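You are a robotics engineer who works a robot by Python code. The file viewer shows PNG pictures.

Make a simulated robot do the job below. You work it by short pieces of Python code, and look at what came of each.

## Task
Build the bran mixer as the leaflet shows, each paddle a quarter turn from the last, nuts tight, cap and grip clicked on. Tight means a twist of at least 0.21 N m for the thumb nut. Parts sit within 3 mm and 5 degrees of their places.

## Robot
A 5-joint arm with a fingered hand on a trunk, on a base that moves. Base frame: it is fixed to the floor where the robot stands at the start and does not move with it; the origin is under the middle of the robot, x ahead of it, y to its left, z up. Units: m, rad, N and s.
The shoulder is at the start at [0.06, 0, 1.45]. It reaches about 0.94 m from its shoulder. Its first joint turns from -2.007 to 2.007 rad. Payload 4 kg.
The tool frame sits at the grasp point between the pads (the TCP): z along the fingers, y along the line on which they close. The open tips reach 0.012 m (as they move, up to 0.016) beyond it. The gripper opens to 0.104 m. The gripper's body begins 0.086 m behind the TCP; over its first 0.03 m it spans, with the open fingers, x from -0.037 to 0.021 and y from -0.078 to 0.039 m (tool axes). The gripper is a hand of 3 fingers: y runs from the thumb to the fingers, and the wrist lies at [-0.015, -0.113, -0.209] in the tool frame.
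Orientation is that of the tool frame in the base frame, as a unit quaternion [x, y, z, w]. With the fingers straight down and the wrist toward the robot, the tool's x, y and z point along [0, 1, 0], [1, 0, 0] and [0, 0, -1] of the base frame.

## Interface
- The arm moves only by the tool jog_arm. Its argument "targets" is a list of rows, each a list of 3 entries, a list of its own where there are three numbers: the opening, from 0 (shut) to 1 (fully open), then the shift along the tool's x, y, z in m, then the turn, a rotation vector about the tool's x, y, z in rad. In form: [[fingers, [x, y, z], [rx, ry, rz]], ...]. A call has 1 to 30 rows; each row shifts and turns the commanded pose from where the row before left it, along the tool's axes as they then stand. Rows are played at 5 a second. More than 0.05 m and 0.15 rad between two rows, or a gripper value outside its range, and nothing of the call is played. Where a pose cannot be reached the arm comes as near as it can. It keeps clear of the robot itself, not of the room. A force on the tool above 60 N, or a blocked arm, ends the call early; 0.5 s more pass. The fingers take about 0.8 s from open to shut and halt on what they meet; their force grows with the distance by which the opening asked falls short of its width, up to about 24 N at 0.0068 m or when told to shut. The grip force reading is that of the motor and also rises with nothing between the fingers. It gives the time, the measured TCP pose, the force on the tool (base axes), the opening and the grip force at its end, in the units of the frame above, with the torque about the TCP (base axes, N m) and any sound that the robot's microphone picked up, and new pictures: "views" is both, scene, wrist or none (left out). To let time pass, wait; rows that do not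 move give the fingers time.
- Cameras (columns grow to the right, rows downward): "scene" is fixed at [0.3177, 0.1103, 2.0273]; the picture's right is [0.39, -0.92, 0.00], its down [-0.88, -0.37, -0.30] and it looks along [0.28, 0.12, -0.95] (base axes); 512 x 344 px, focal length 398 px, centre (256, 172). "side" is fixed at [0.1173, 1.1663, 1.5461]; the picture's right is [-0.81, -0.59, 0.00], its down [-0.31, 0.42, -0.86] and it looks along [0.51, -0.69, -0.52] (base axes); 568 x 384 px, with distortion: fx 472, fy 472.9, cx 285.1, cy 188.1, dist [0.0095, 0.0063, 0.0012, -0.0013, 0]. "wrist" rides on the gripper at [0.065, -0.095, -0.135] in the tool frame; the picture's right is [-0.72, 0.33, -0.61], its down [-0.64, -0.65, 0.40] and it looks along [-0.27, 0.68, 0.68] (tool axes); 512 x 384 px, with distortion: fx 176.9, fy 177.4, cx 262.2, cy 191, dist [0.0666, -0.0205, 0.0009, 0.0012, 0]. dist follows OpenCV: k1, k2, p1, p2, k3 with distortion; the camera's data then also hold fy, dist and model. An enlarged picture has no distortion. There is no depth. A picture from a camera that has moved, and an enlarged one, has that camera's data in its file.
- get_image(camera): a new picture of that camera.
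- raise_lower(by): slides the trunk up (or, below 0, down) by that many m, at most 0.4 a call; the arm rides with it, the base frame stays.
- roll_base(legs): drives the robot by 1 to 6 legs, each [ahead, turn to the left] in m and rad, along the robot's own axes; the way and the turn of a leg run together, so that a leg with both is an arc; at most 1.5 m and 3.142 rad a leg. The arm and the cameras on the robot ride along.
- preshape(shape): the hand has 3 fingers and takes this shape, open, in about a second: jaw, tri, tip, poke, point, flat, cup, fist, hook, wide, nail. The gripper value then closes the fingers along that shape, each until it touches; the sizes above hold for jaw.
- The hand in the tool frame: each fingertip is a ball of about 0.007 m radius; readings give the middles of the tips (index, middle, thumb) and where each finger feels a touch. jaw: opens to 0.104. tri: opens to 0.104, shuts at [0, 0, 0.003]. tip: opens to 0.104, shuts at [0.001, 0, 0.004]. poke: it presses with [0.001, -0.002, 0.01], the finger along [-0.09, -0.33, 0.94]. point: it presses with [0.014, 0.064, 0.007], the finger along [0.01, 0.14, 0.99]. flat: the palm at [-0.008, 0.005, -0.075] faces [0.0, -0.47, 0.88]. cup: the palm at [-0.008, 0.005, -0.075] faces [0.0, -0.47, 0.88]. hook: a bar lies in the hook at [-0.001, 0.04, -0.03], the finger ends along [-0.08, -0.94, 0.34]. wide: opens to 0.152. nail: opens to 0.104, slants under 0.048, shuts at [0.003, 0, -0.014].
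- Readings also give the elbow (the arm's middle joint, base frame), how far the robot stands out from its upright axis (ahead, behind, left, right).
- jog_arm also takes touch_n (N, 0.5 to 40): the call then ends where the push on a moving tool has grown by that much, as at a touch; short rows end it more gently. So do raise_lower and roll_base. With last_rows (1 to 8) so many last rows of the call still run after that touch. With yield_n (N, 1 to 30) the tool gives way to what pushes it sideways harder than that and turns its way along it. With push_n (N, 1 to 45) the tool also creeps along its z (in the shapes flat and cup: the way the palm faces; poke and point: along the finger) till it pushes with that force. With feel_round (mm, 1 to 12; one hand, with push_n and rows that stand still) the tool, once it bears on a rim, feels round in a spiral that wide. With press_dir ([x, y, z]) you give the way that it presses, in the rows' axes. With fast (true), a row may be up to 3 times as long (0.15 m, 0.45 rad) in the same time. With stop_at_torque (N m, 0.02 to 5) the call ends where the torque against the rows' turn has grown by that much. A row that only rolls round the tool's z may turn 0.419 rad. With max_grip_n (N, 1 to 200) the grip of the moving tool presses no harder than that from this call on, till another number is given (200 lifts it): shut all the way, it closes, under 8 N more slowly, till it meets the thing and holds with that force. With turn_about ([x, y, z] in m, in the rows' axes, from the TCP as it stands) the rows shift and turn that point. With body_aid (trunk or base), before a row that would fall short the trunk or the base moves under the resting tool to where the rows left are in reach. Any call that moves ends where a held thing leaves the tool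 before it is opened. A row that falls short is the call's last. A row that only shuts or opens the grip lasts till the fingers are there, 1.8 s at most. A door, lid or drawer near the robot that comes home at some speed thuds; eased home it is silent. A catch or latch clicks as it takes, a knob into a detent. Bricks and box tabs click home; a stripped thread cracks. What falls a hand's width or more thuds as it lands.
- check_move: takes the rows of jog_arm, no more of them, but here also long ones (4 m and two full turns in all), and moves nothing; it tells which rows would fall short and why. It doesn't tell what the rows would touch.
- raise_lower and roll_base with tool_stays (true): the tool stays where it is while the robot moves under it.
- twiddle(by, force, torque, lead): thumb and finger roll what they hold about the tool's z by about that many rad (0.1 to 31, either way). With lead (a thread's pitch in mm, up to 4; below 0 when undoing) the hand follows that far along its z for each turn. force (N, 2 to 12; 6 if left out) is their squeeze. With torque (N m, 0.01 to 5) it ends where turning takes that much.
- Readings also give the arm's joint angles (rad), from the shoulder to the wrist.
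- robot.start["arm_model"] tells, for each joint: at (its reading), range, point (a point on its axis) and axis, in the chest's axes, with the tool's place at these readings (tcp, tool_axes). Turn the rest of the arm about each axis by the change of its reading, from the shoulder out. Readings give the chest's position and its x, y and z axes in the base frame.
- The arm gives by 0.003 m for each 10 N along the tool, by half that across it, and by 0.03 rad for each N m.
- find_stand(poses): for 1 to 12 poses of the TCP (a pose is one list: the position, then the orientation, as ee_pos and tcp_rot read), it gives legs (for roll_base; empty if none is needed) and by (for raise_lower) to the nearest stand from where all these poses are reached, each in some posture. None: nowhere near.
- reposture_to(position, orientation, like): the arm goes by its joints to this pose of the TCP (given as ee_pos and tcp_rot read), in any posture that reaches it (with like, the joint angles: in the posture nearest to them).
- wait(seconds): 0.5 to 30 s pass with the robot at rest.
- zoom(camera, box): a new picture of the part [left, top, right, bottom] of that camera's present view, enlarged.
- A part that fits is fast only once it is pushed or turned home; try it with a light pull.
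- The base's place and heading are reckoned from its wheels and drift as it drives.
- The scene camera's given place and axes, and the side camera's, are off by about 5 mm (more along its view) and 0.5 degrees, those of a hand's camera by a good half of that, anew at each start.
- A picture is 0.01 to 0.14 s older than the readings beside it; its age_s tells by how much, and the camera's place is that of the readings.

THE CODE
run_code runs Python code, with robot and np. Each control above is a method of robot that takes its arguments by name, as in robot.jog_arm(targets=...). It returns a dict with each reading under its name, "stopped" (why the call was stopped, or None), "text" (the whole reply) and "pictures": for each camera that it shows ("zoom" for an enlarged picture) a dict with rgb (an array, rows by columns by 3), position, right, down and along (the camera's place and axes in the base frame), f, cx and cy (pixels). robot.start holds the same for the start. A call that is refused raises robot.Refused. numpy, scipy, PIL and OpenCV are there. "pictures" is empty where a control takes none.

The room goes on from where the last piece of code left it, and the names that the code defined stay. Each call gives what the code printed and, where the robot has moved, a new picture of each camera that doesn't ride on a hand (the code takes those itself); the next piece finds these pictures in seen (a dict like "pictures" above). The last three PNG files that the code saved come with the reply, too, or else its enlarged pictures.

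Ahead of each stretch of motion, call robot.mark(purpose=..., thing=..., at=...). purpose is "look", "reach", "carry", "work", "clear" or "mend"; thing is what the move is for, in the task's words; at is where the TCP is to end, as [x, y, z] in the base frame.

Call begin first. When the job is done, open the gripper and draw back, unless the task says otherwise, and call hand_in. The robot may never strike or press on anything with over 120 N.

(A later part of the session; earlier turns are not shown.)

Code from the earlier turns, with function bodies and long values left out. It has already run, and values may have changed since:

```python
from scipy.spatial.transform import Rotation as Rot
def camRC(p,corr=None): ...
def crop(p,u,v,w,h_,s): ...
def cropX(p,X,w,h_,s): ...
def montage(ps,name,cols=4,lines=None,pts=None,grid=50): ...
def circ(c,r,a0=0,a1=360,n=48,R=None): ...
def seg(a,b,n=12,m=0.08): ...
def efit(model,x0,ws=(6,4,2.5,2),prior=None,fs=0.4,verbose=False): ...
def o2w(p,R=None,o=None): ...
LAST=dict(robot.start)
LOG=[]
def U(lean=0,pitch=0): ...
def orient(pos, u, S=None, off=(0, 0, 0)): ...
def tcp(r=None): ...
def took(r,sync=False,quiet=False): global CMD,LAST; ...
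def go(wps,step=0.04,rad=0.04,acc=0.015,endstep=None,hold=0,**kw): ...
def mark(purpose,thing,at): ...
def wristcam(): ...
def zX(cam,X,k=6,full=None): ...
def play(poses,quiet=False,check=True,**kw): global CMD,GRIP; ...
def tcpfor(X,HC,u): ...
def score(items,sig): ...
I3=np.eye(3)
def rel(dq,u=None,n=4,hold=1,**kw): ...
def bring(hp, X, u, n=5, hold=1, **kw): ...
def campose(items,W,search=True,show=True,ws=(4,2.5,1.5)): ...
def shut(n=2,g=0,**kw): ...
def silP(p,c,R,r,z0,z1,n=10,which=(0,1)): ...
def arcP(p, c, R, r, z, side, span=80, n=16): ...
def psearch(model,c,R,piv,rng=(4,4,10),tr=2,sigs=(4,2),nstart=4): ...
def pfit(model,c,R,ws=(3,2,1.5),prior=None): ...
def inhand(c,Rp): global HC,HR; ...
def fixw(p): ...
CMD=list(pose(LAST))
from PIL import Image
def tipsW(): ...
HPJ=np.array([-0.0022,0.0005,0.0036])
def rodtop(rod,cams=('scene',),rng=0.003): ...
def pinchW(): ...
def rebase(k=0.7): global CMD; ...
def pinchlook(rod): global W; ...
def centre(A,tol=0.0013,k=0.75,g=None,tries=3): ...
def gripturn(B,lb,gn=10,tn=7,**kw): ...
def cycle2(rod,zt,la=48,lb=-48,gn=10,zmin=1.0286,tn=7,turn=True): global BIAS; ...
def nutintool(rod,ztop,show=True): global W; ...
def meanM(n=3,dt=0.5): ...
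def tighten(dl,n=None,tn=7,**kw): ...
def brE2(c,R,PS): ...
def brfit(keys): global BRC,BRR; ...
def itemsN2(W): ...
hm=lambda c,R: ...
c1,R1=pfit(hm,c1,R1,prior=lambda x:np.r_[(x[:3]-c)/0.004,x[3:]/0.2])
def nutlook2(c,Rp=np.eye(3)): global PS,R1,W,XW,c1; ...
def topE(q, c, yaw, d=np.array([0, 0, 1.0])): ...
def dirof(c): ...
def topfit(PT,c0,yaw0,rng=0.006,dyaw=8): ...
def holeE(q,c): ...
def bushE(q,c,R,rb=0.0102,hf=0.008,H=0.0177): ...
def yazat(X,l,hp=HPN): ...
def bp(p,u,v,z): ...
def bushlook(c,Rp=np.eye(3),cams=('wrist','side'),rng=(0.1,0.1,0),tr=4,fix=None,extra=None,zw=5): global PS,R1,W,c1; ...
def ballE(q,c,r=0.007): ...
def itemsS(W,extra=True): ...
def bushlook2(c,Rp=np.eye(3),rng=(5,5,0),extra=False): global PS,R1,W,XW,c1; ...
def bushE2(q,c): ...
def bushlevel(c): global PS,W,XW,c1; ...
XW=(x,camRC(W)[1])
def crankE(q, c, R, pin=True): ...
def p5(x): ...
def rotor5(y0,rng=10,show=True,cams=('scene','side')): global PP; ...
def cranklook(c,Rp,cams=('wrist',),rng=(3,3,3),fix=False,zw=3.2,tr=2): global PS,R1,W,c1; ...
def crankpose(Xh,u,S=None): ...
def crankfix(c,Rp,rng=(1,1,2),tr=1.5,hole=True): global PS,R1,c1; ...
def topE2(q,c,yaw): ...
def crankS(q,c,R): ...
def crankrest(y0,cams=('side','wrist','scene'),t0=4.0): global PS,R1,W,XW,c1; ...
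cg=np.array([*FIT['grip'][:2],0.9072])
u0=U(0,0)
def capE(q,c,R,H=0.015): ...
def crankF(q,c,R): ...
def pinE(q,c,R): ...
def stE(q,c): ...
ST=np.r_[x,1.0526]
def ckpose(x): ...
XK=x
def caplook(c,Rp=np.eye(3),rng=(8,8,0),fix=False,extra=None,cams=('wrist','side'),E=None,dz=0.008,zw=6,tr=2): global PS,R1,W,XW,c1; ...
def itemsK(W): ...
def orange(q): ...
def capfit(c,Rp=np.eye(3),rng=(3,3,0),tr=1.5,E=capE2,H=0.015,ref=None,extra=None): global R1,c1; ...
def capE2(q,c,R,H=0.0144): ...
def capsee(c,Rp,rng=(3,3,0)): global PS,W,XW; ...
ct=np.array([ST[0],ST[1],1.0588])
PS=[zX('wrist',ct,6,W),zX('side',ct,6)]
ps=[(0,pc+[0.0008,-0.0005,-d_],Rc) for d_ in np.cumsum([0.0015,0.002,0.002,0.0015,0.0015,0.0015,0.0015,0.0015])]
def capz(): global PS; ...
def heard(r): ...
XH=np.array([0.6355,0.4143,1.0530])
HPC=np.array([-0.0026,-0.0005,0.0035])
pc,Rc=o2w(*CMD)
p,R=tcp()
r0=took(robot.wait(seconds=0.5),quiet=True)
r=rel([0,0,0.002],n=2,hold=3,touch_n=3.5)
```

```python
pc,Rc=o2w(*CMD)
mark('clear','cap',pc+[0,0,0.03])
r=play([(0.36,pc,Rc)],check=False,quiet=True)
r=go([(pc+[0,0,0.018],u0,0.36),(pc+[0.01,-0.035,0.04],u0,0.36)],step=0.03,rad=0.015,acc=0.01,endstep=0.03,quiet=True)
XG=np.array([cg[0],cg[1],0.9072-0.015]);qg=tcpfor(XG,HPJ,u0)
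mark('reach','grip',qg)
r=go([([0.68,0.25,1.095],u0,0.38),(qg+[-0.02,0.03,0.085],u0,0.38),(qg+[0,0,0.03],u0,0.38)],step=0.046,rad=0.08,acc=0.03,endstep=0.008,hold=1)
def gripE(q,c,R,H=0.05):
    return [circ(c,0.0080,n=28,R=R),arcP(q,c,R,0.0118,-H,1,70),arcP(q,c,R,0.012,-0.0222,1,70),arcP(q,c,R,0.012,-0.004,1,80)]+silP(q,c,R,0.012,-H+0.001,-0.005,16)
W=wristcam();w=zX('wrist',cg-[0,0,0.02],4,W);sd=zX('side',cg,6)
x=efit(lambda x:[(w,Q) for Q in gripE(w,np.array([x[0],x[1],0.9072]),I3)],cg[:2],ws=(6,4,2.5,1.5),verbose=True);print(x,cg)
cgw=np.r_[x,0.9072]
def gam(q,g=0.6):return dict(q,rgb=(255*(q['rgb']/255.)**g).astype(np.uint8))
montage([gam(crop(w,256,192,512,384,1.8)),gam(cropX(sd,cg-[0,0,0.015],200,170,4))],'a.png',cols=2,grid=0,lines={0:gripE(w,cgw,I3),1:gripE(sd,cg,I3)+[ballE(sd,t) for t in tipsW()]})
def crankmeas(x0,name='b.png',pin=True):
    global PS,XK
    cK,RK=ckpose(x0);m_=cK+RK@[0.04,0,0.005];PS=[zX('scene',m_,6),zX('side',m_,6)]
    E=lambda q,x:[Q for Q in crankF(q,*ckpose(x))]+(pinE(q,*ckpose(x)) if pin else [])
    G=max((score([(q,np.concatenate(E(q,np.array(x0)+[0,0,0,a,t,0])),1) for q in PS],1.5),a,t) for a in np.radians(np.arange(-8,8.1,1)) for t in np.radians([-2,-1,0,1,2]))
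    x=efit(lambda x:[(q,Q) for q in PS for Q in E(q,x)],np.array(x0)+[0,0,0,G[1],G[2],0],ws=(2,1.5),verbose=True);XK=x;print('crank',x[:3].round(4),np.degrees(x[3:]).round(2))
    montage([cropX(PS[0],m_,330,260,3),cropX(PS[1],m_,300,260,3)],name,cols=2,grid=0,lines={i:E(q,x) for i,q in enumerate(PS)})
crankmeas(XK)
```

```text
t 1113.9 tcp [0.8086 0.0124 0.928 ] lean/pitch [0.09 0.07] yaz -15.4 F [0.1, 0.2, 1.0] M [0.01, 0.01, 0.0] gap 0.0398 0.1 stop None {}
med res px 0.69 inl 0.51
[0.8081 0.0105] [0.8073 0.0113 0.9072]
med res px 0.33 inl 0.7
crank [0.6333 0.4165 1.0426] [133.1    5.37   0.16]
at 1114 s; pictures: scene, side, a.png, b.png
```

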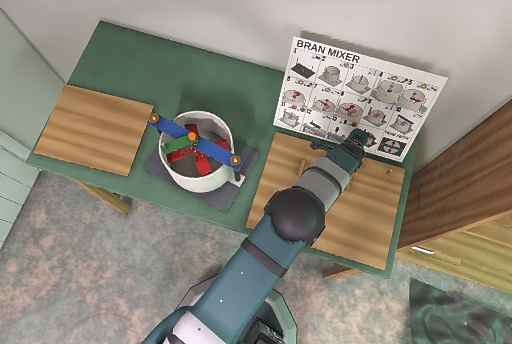

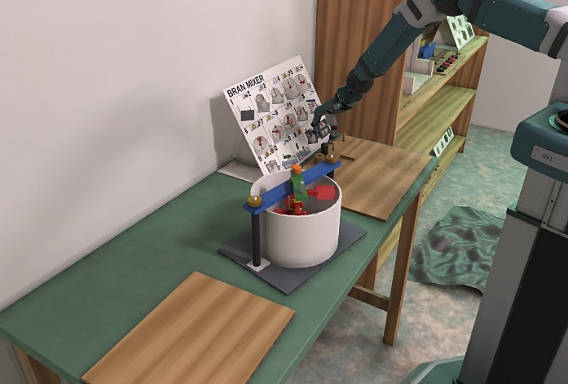

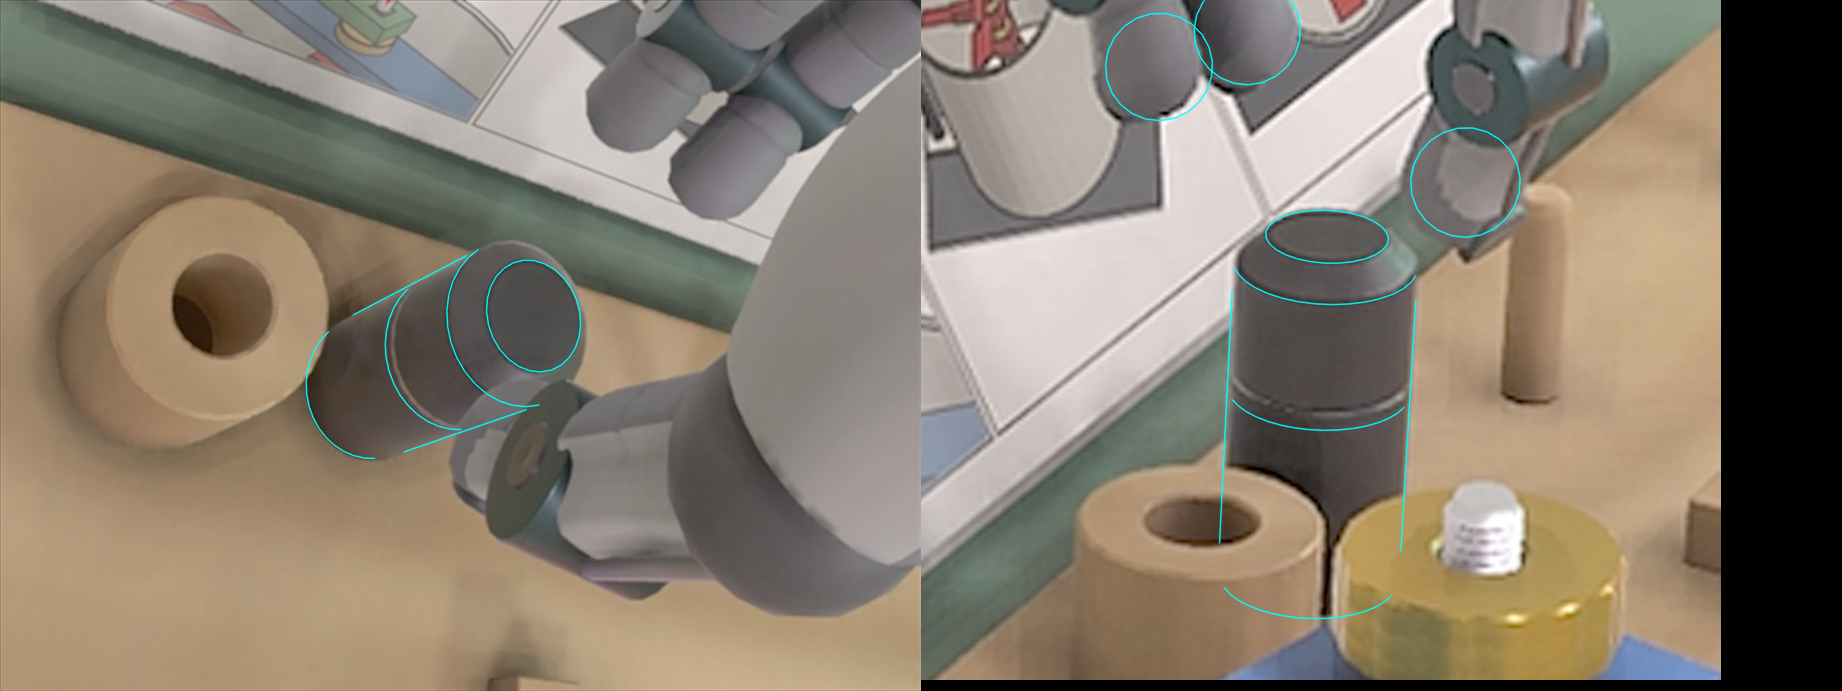

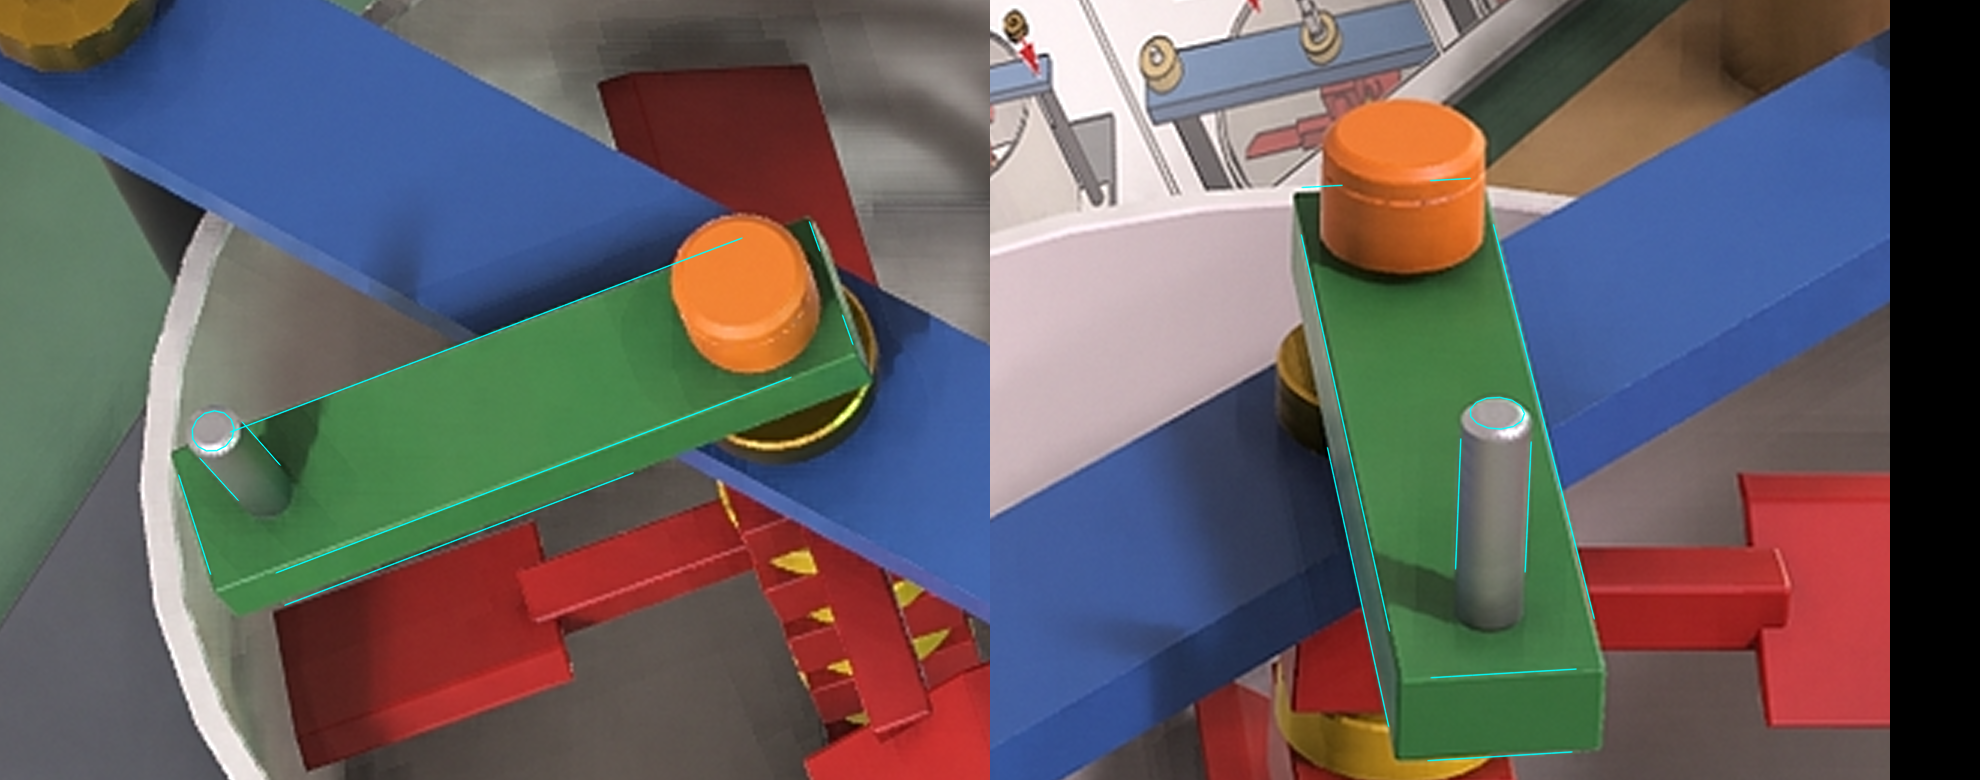

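```python
def capF(q,c):return [circ(c,0.0081,n=28),arcP(q,c,I3,0.0097,-0.0141,1,70),arcP(q,c,I3,0.0098,-0.0044,1,60)]+silP(q,c,I3,0.0098,-0.013,-0.003,6)
x=efit(lambda x:[(q,Q) for q in PS for Q in capF(q,np.array(x))],[0.6348,0.4150,1.0566],ws=(2,1.5),verbose=True);CAP=x;print('cap',CAP)
def crankG(q,c,R,L0=-0.013,L1=0.0875,px=0.0755,ph=0.028,hw=0.0119,th=0.012):
    P=lambda *v:c+R@np.array(v);v=(camRC(q)[1]-c)@R
    L=[seg(P(0.014,s*hw,0),P(0.086,s*hw,0),24) for s in(1,-1)]+[seg(P(L1,-0.01,0),P(L1,0.01,0),10)]
    if abs(v[1])>0.03:
        s=np.sign(v[1]);L.append(seg(P(0.02,s*hw,-th),P(0.086,s*hw,-th),20))
    if v[0]>0.1:L.append(seg(P(L1,-0.01,-th),P(L1,0.01,-th),10))
    return L+[circ(P(px,0,ph),0.0031,n=14,R=R)]+silP(q,P(px,0,0),R,0.004,0.004,0.026,8)+[arcP(q,P(px,0,0),R,0.004,0,1,70,8)]
def m(x):
    c,R=ckpose(x);P=lambda *v:c+R@np.array(v)
    out=[(q,Q) for q in PS for Q in crankG(q,c,R)]
    out+=[(PS[1],seg(P(-0.013,-0.0116,0),P(-0.013,-0.009,0),6)),(PS[0],seg(P(-0.013,-0.011,0),P(-0.013,0.011,0),10))]
    return out
for z0,t0 in((1.0412,3.5),(1.0418,4.5)):
    x=efit(m,[CAP[0],CAP[1],z0,np.radians(133),np.radians(t0),0],ws=(1.5,1.2),verbose=True,prior=lambda x:(x[:2]-CAP[:2])/0.0004);print(x[:3].round(4),np.degrees(x[3:]).round(2))
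    cK,RK=ckpose(x);print('pin top',cK+RK@[0.0755,0,0.028])
XK=x
ims=[cropX(PS[0],cK+RK@[0.04,0,0.005],300,200,3.2),cropX(PS[1],cK+RK@[0.04,0,0.005],160,250,4)]
montage(ims,'a.png',cols=2,grid=0,lines={i:[Q for q_,Q in m(x) if q_ is q]+capF(q,CAP) for i,q in enumerate(PS)})
```

```text
med res px 0.47 inl 0.72
cap [0.6338 0.4157 1.0575]
med res px 0.25 inl 0.81
[0.6331 0.4164 1.042 ] [132.83   4.63  -0.41]
pin top [0.5802 0.4731 1.0638]
med res px 0.23 inl 0.79
[0.6331 0.4165 1.0421] [132.88   4.85  -0.2 ]
pin top [0.5802 0.4733 1.0636]
at 1114 s; pictures: a.png
```

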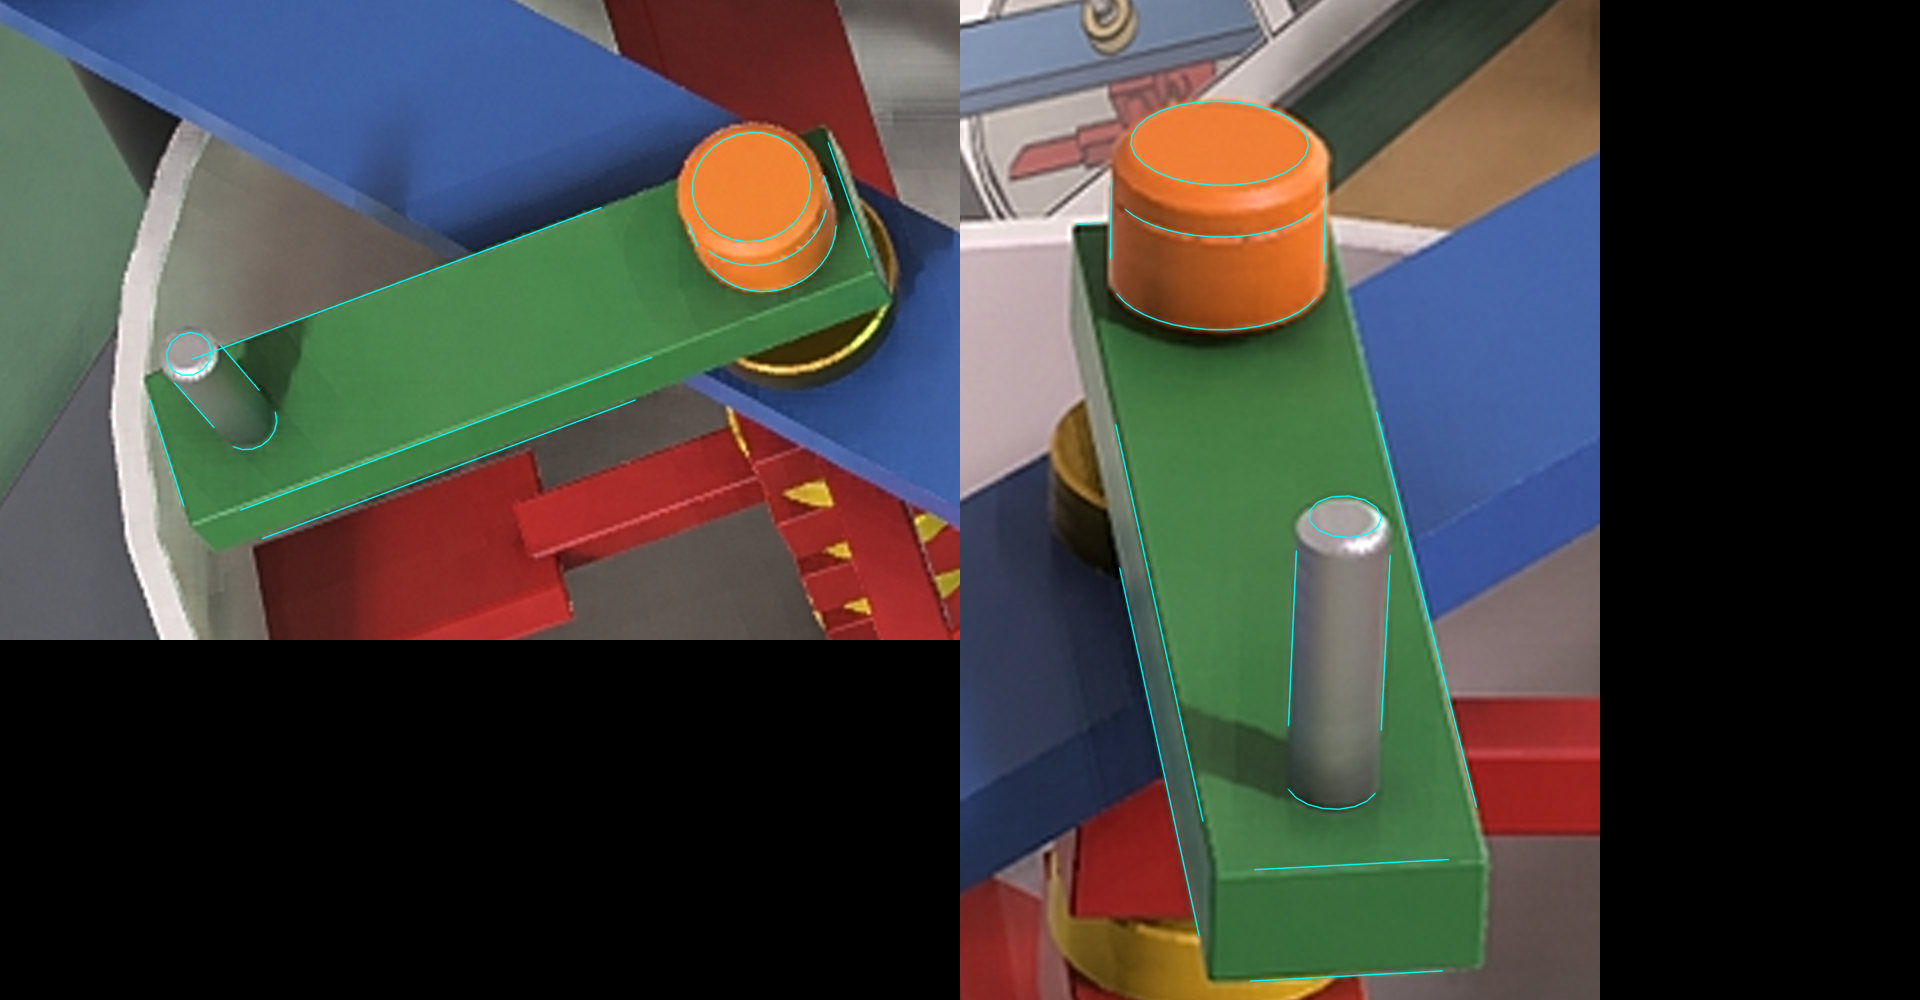

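```python
cK,RK=ckpose(XK);PIN=cK+RK@[0.0755,0,0.028];PA=RK[:,2]
XG=np.array([0.8079,0.0107,0.9072-0.0145])
r=bring(HPJ,XG,u0,n=5,hold=1,touch_n=3)
p,R=tcp();d=XG-(p+R@HPJ);print(d*1000)
if np.linalg.norm(d[:2])>0.0013:r=rel(np.r_[0.7*d[:2],0],n=1,hold=0,g=0.30)
r=shut(2,g=0,max_grip_n=9)
if LAST['finger_force']<6:r=shut(2,g=0)
print(LAST['fingertips'])
mark('carry','grip',PIN+[0,0,0.01])
p0=o2w(*CMD)[0];r=go([(p0+[0,0,0.03],u0),(p0+[-0.008,0.002,0.056],u0)],step=0.014,rad=0.008,acc=0.004,endstep=0.008,hold=1,touch_n=4);print(LAST['fingertips'])
def gripE(q,c,R,H=0.0497):
    return [circ(c,0.0080,n=28,R=R),arcP(q,c,R,0.0117,-H,1,70),arcP(q,c,R,0.0119,-0.0200,1,60),arcP(q,c,R,0.0119,-0.004,1,50)]+silP(q,c,R,0.0119,-H+0.001,-0.024,14)
def gripsee(c,Rp=np.eye(3),rng=(6,6,0),fix=None,extra=None,cams=('wrist','side'),tr=2):
    global W,PS,c1,R1,XW
    W=wristcam()
    if fix:x=campose(fix(W),W,search=2,show=False);XW=(x,camRC(W)[1])
    m_=c-Rp[:,2]*0.03
    PS=[(fixw(zX('wrist',m_,4,W)) if fix else zX('wrist',m_,4,W)) if k=='wrist' else zX(k,m_,6) for k in cams]
    hm=lambda c,R:[(q,Q) for q in PS for Q in gripE(q,c,R)]
    c1,R1=psearch(hm,c,Rp,c-Rp[:,2]*0.015,rng=rng,tr=tr,nstart=2);c1,R1=pfit(hm,c1,R1,ws=(2,1.5),prior=lambda x:np.r_[(x[:3]-c)/0.004,x[3:]/0.1])
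    ims=[gam(crop(q,256,192,512,384,1.8) if q['cam']=='wrist' else cropX(q,c1-R1[:,2]*0.035,230,230,3),0.7) for q in PS]
    montage(ims,'a.png',cols=2,lines={i:gripE(q,c1,R1)+(extra(q) if extra else []) for i,q in enumerate(PS)},grid=0)
    inhand(c1,R1);b=c1-0.0497*R1[:,2];print('tilt',np.degrees(R1[:2,2]).round(2),'pin tilt',np.degrees(PA[:2]).round(2),'bottom-PIN',((b-PIN)*1000).round(2));return b
p,R=tcp();b=gripsee(p+R@[-0.0024,0,-0.011])
```

```text
t 1115.8 tcp [0.8085 0.0134 0.8948] lean/pitch [-0.07  0.09] yaz -15.4 F [-0.2, 0.4, 0.5] M [0.0, 0.02, 0.0] gap 0.0398 0.1 stop None {}
[-0.4559 -0.4981  1.5511]
t 1117.5 tcp [0.8083 0.0135 0.8949] lean/pitch [-0.07  0.09] yaz -15.4 F [-0.5, 0.3, -0.2] M [-0.01, -0.01, 0.02] gap 0.0166 6.1 stop None {'touch': [[0.0043, 0.0089, 0.0038], [-0.0076, 0.0086, 0.0036], [-0.0007, -0.0131, 0.0029]]}
[[0.006, 0.0128, 0.0045], [-0.0113, 0.0133, 0.004], [0.0006, -0.0188, 0.0034]]
t 1120.3 tcp [0.7991 0.0166 0.9508] lean/pitch [-0.07  0.09] yaz -15.4 F [0.4, -0.1, -0.3] M [0.0, -0.04, 0.04] gap 0.0164 6.0 stop None {'touch': [[0.0033, 0.0087, 0.0042], [-0.0077, 0.009, 0.0042], [-0.0022, -0.0136, 0.0032]]}
[[0.006, 0.0128, 0.0045], [-0.0113, 0.0133, 0.004], [0.0006, -0.0188, 0.0034]]
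med res px 0.32 inl 0.74
c [0.7983 0.0103 0.9617] up [ 0.0113 -0.0164  0.9998] yaw -0.07 | in hand [-0.0063  0.0008 -0.011 ] lean/pitch [ 0.67 -0.78] yaw 15.34
tilt [ 0.65 -0.94] pin tilt [-3.44  3.41] bottom-PIN [ 217.49 -462.17 -151.55]
at 1120 s; pictures: scene, side, a.png
```

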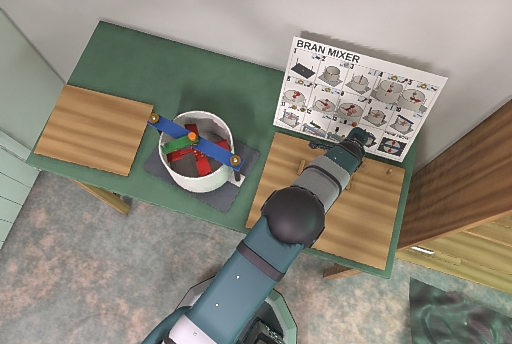

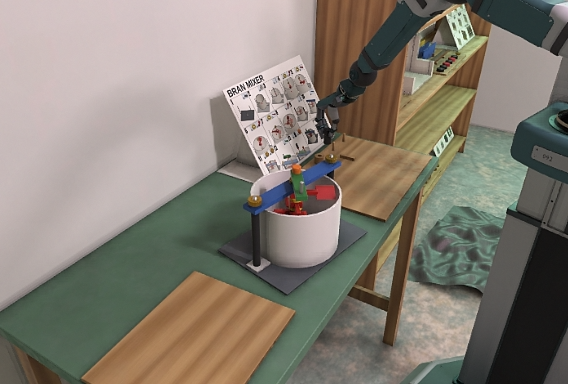

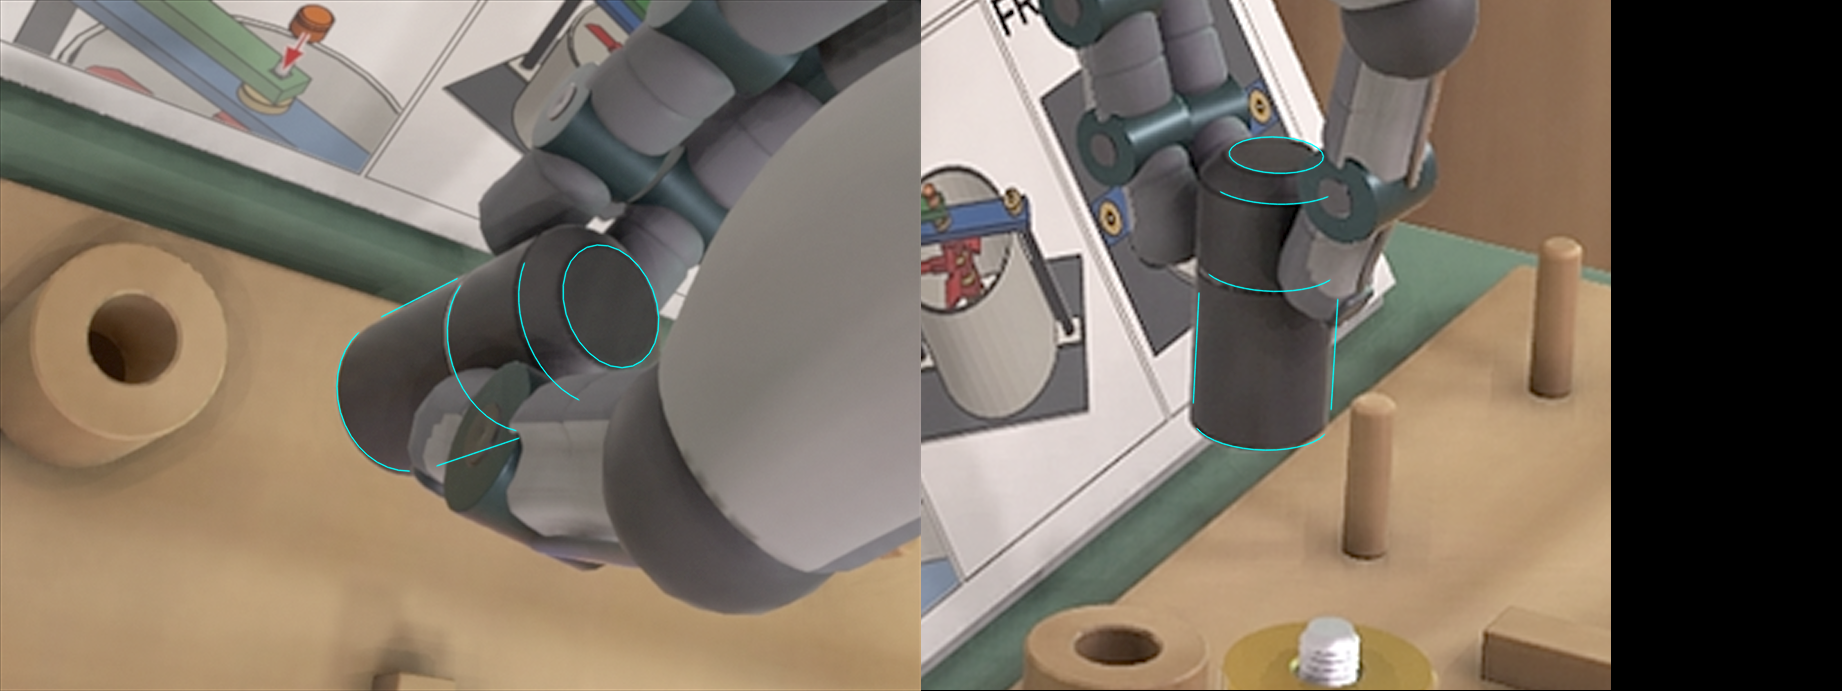

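```python
from scipy.optimize import least_squares
HCG=np.array([-0.0035,0.0,-0.011]);p,R=tcp();AG=R.T@R1[:,2]
def ufor(X,hp,a_tool,a_world,x0=(4,0)):
    s=least_squares(lambda l:(orient(X,U(*l),None,hp)@a_tool-a_world)[:2],x0).x;return U(*s),s
XT=PIN+PA*(0.008+0.0497)
ug,s=ufor(XT,HCG,AG,PA);print(s)
q=tcpfor(XT,HCG,ug)
r=go([([0.77,0.07,1.05],u0),([0.68,0.24,1.135],U(2,0)),(q+[0.012,-0.03,0.014],ug),(q,ug)],step=0.04,rad=0.08,acc=0.011,endstep=0.006,hold=3)
print(LAST['fingertips'])
def itemsK2(W):
    it=[(zX('wrist',cK+RK@[0.06,0,0.0],4,W),lambda q:crankG(q,cK,RK)[:-4]+silP(q,cK+RK@[0.0755,0,0],RK,0.004,0.003,0.016,8)+[arcP(q,cK+RK@[0.0755,0,0],RK,0.004,0,1,70,8)])]
    return it+itemsS(W,False)
p,R=tcp();Rp=Rot.from_rotvec(np.cross([0,0,1],R@AG)).as_matrix()
b=gripsee(p+R@HCG,Rp,fix=itemsK2,extra=lambda q:crankG(q,cK,RK))
```

```text
[ 5.5002 -1.2112]
t 1124.8 tcp [0.5755 0.4782 1.1106] lean/pitch [ 5.77 -0.92] yaz 40.33 F [-0.3, 0.5, -1.8] M [-0.04, 0.0, -0.01] gap 0.0157 6.4 stop None {'touch': [[0.003, 0.009, 0.0048], [-0.0082, 0.0087, 0.0038], [-0.0002, -0.0127, 0.0027]]}
[[0.006, 0.0128, 0.0045], [-0.0113, 0.0133, 0.004], [0.001, -0.0197, 0.0037]]
med res px 0.3 inl 0.76
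camera shift mm [ 0.2783 -0.5492 -1.7696] rot deg [ 0.2572 -0.4439  0.0398]
med res px 0.31 inl 0.79
c [0.5751 0.475  1.1223] up [-0.065   0.0299  0.9974] yaw 0.46 | in hand [-0.0034 -0.0022 -0.0115] lean/pitch [2.05 0.82] yaw -39.87
tilt [-3.73  1.71] pin tilt [-3.44  3.41] bottom-PIN [-1.9   0.23  9.14]
at 1125 s; pictures: scene, side, a.png
```

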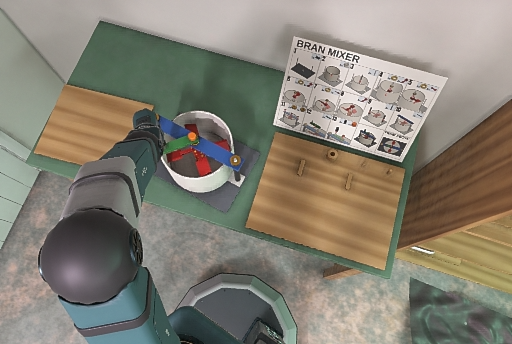

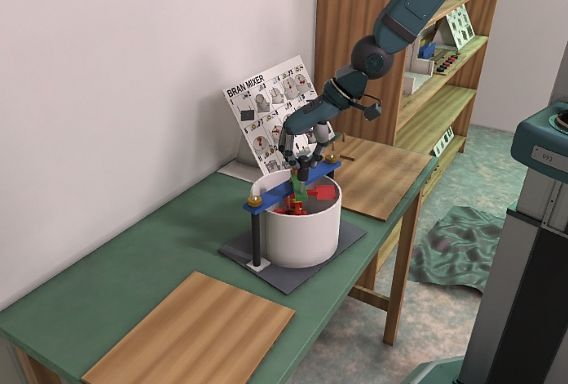

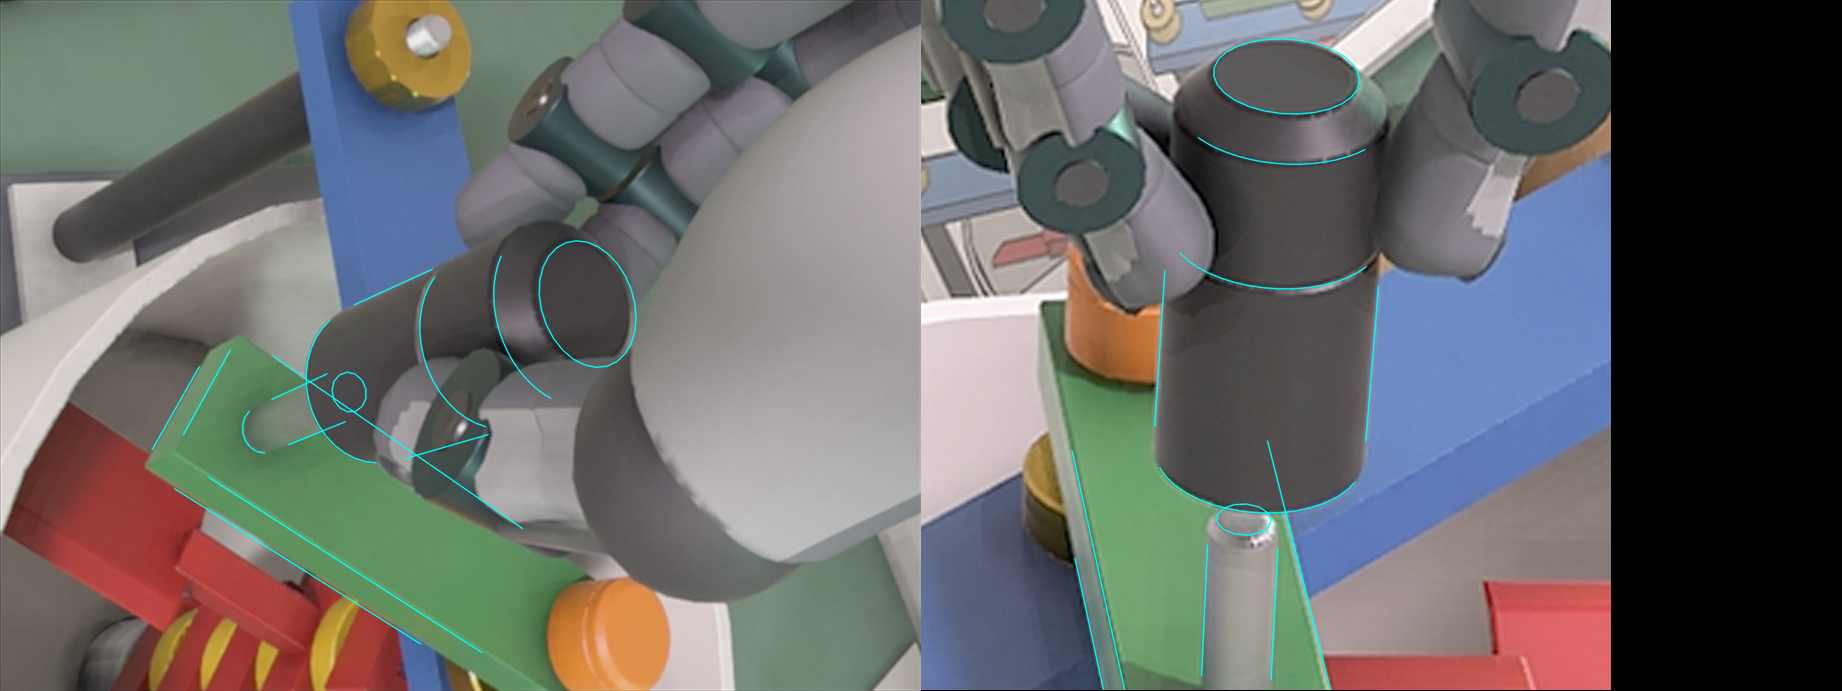

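```python
PIN=PIN+[0.0002,0.00015,0]
def gripto(tb,k=0.85,ka=0.8,n=3,hold=2,**kw):
    p,R=tcp();b_=c1-0.0497*R1[:,2];hb=R.T@(b_-p);ag=R.T@R1[:,2]
    pc,Rc=o2w(*CMD);dR=Rc.T@R
    a=R1[:,2]+ka*(PA-R1[:,2]);a/=np.linalg.norm(a)
    d=tb-b_;d[:2]*=k
    u,s=ufor(b_+d,dR@hb,dR@ag,a)
    hc=R.T@(c1-p);hr=R.T@R1
    r=bring(hb,b_+d,u,n=n,hold=hold,**kw);p,R=tcp();return r,p+R@hc,R@hr
r,c_,R_=gripto(PIN+PA*0.0028)
b=gripsee(c_,R_,rng=(3,3,0),fix=itemsK2,extra=lambda q:crankG(q,cK,RK))
```

```text
t 1125.9 tcp [0.5776 0.4789 1.1026] lean/pitch [6.57 0.06] yaz 41.77 F [-1.1, -0.3, -0.1] M [-0.02, -0.01, -0.02] gap 0.015 6.8 stop None {'touch': [[0.0033, 0.0091, 0.0042], [-0.0083, 0.0089, 0.0046], [-0.0014, -0.0123, 0.003]]}
med res px 0.29 inl 0.73
camera shift mm [ 1.2356  0.9389 -2.7873] rot deg [ 0.3573 -0.3945  0.1393]
med res px 0.33 inl 0.74
c [0.5771 0.4768 1.1154] up [-0.0647  0.0745  0.9951] yaw 2.1 | in hand [-0.0027 -0.0018 -0.0126] lean/pitch [ 0.9  -0.02] yaw -39.67
tilt [-3.71  4.27] pin tilt [-3.44  3.41] bottom-PIN [-0.11 -0.36  2.38]
at 1126 s; pictures: scene, side, a.png
```

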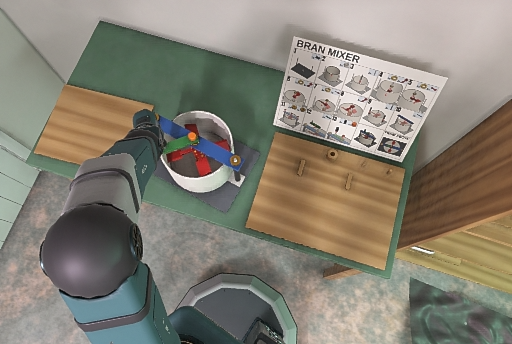

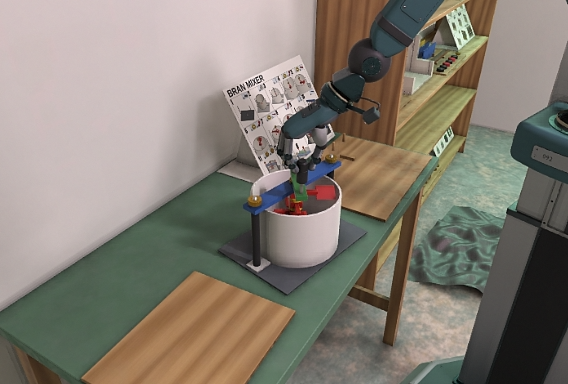

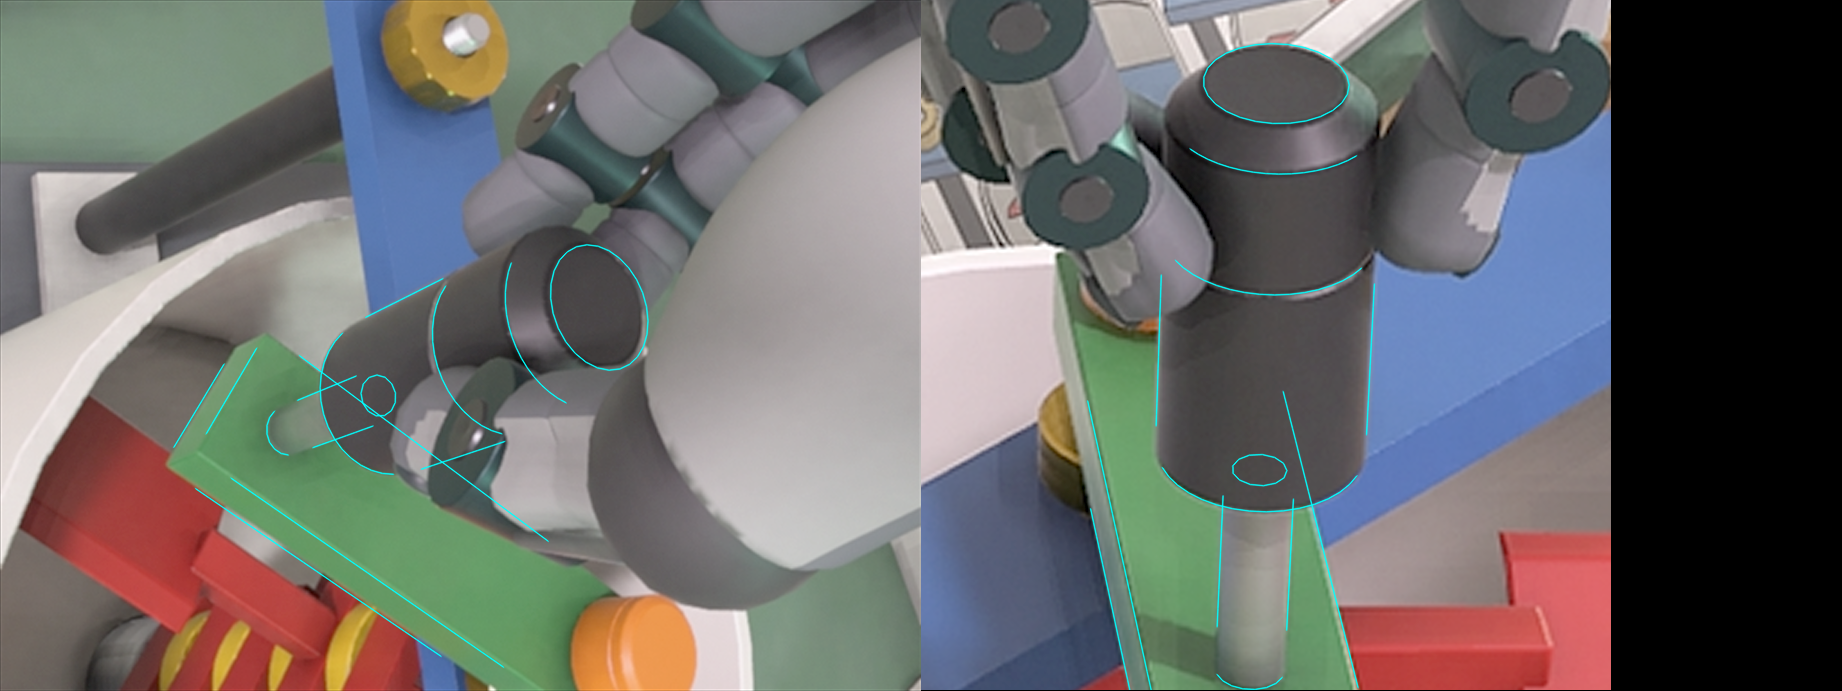

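```python
p_=tcp()[0];pc,Rc=o2w(*CMD)
ps=[(0,pc+[0,0.0003,0]-PA*d_,Rc) for d_ in(0.001,0.0025,0.004,0.006,0.008,0.0095,0.0095)]
r=play(ps,touch_n=2.5);print(heard(r),LAST['fingertips'])
b=gripsee(c1+(tcp()[0]-p_),R1,rng=(6,6,0),fix=itemsK2,extra=lambda q:crankG(q,cK,RK))
```

```text
t 1127.5 tcp [0.5766 0.4789 1.0945] lean/pitch [6.57 0.06] yaz 41.77 F [-0.2, 0.4, -0.3] M [-0.02, -0.01, 0.02] gap 0.015 5.8 stop None {'touch': [[0.0029, 0.0098, 0.0045], [-0.0085, 0.0087, 0.0038], [-0.0011, -0.0131, 0.0029]]}
None [[0.006, 0.0128, 0.0045], [-0.0113, 0.0133, 0.004], [0.0001, -0.019, 0.0029]]
med res px 0.29 inl 0.74
camera shift mm [-0.2236  0.6345 -3.6747] rot deg [ 0.2586 -0.4935  0.0803]
med res px 0.3 inl 0.75
c [0.577  0.477  1.1065] up [-0.0684  0.0774  0.9946] yaw 2.37 | in hand [-0.0031 -0.0009 -0.0118] lean/pitch [0.64 0.03] yaw -39.41
tilt [-3.92  4.44] pin tilt [-3.44  3.41] bottom-PIN [ 0.03 -0.33 -6.51]
at 1128 s; pictures: scene, side, a.png
```

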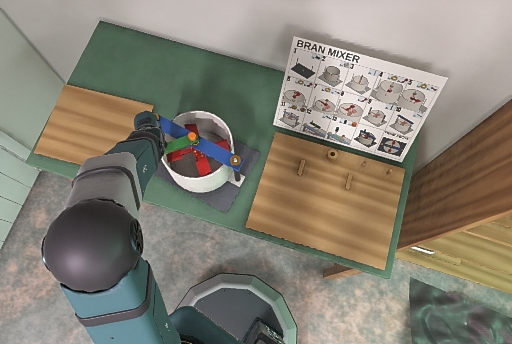

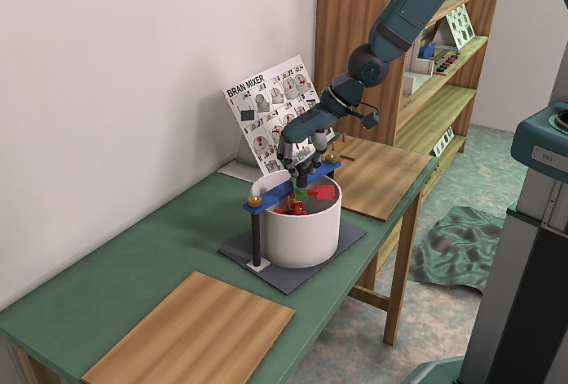

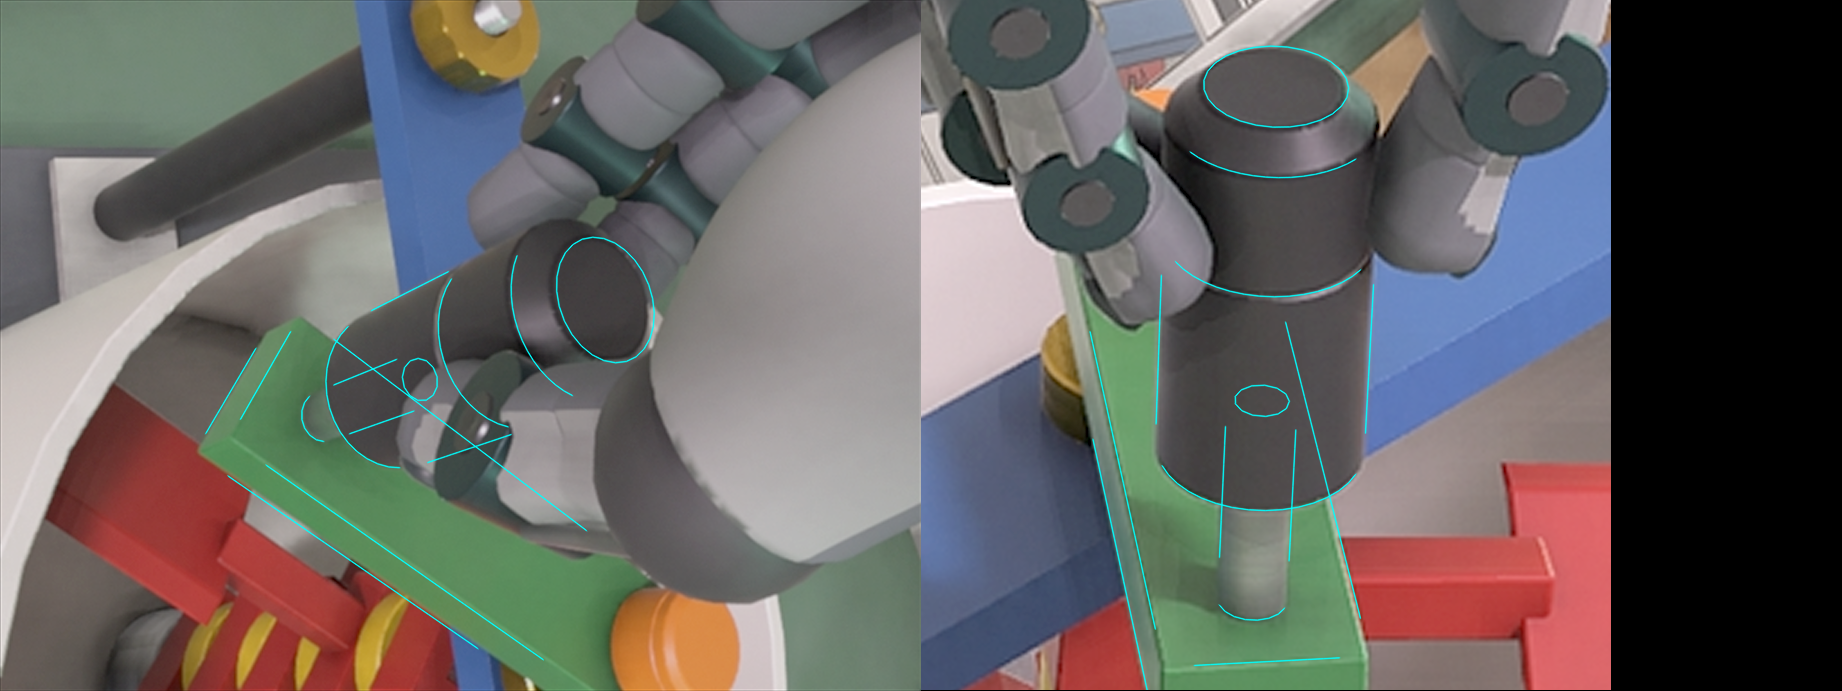

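```python
p_=tcp()[0];pc,Rc=o2w(*CMD)
ps=[(0,pc+np.array([0.0003,-0.0001,0])*min(1,d_/0.01)-PA*d_,Rc) for d_ in(0.003,0.007,0.011,0.015,0.0175,0.0195,0.021,0.022,0.022)]
r=play(ps,touch_n=3);print(heard(r),LAST['fingertips'])
def itemsK3(W):
    it=[(zX('wrist',cK+RK@[0.05,0,0.0],4,W),lambda q:[seg(cK+RK@[0.02,0.0119,z_],cK+RK@[0.085,0.0119,z_],20) for z_ in(0,-0.012)])]
    cp=np.array(CAP);it.append((zX('wrist',cp,6,W),lambda q:capF(q,cp)))
    return it+itemsS(W,False)
b=gripsee(c1+(tcp()[0]-p_),R1,rng=(4,4,0),fix=itemsK3,extra=lambda q:crankG(q,cK,RK)[:-4])
print('gap to crank',((b-(cK+RK@[0.0755,0,0]))@PA*1000).round(2))
```

```text
t 1129.9 tcp [0.5782 0.4766 1.0748] lean/pitch [ 6.77 -0.04] yaz 41.67 F [-0.5, 0.2, 1.2] M [-0.02, 0.01, -0.01] gap 0.0152 7.4 stop stopped in row 9: the force on the tool changed by as much as was asked; the commanded pose now lies on the row's line, as far along as the tool got {'touch': [[0.0022, 0.0088, 0.004], [-0.0077, 0.0089, 0.0042], [-0.0011, -0.0136, 0.0034]]}
None [[0.0062, 0.0119, 0.0046], [-0.0113, 0.0133, 0.004], [0.0001, -0.019, 0.0029]]
med res px 0.4 inl 0.66
camera shift mm [ 1.3616 -2.2868 -0.9844] rot deg [ 0.6477 -0.1099  0.6003]
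med res px 0.24 inl 0.75
c [0.5805 0.474  1.0851] up [-0.0456  0.0591  0.9972] yaw 2.26 | in hand [-0.0047  0.     -0.0099] lean/pitch [ 2.5  -0.34] yaw -39.41
tilt [-2.61  3.39] pin tilt [-3.44  3.41] bottom-PIN [  2.4   -2.39 -28.05]
gap to crank -0.24
at 1130 s; pictures: scene, side, a.png
```

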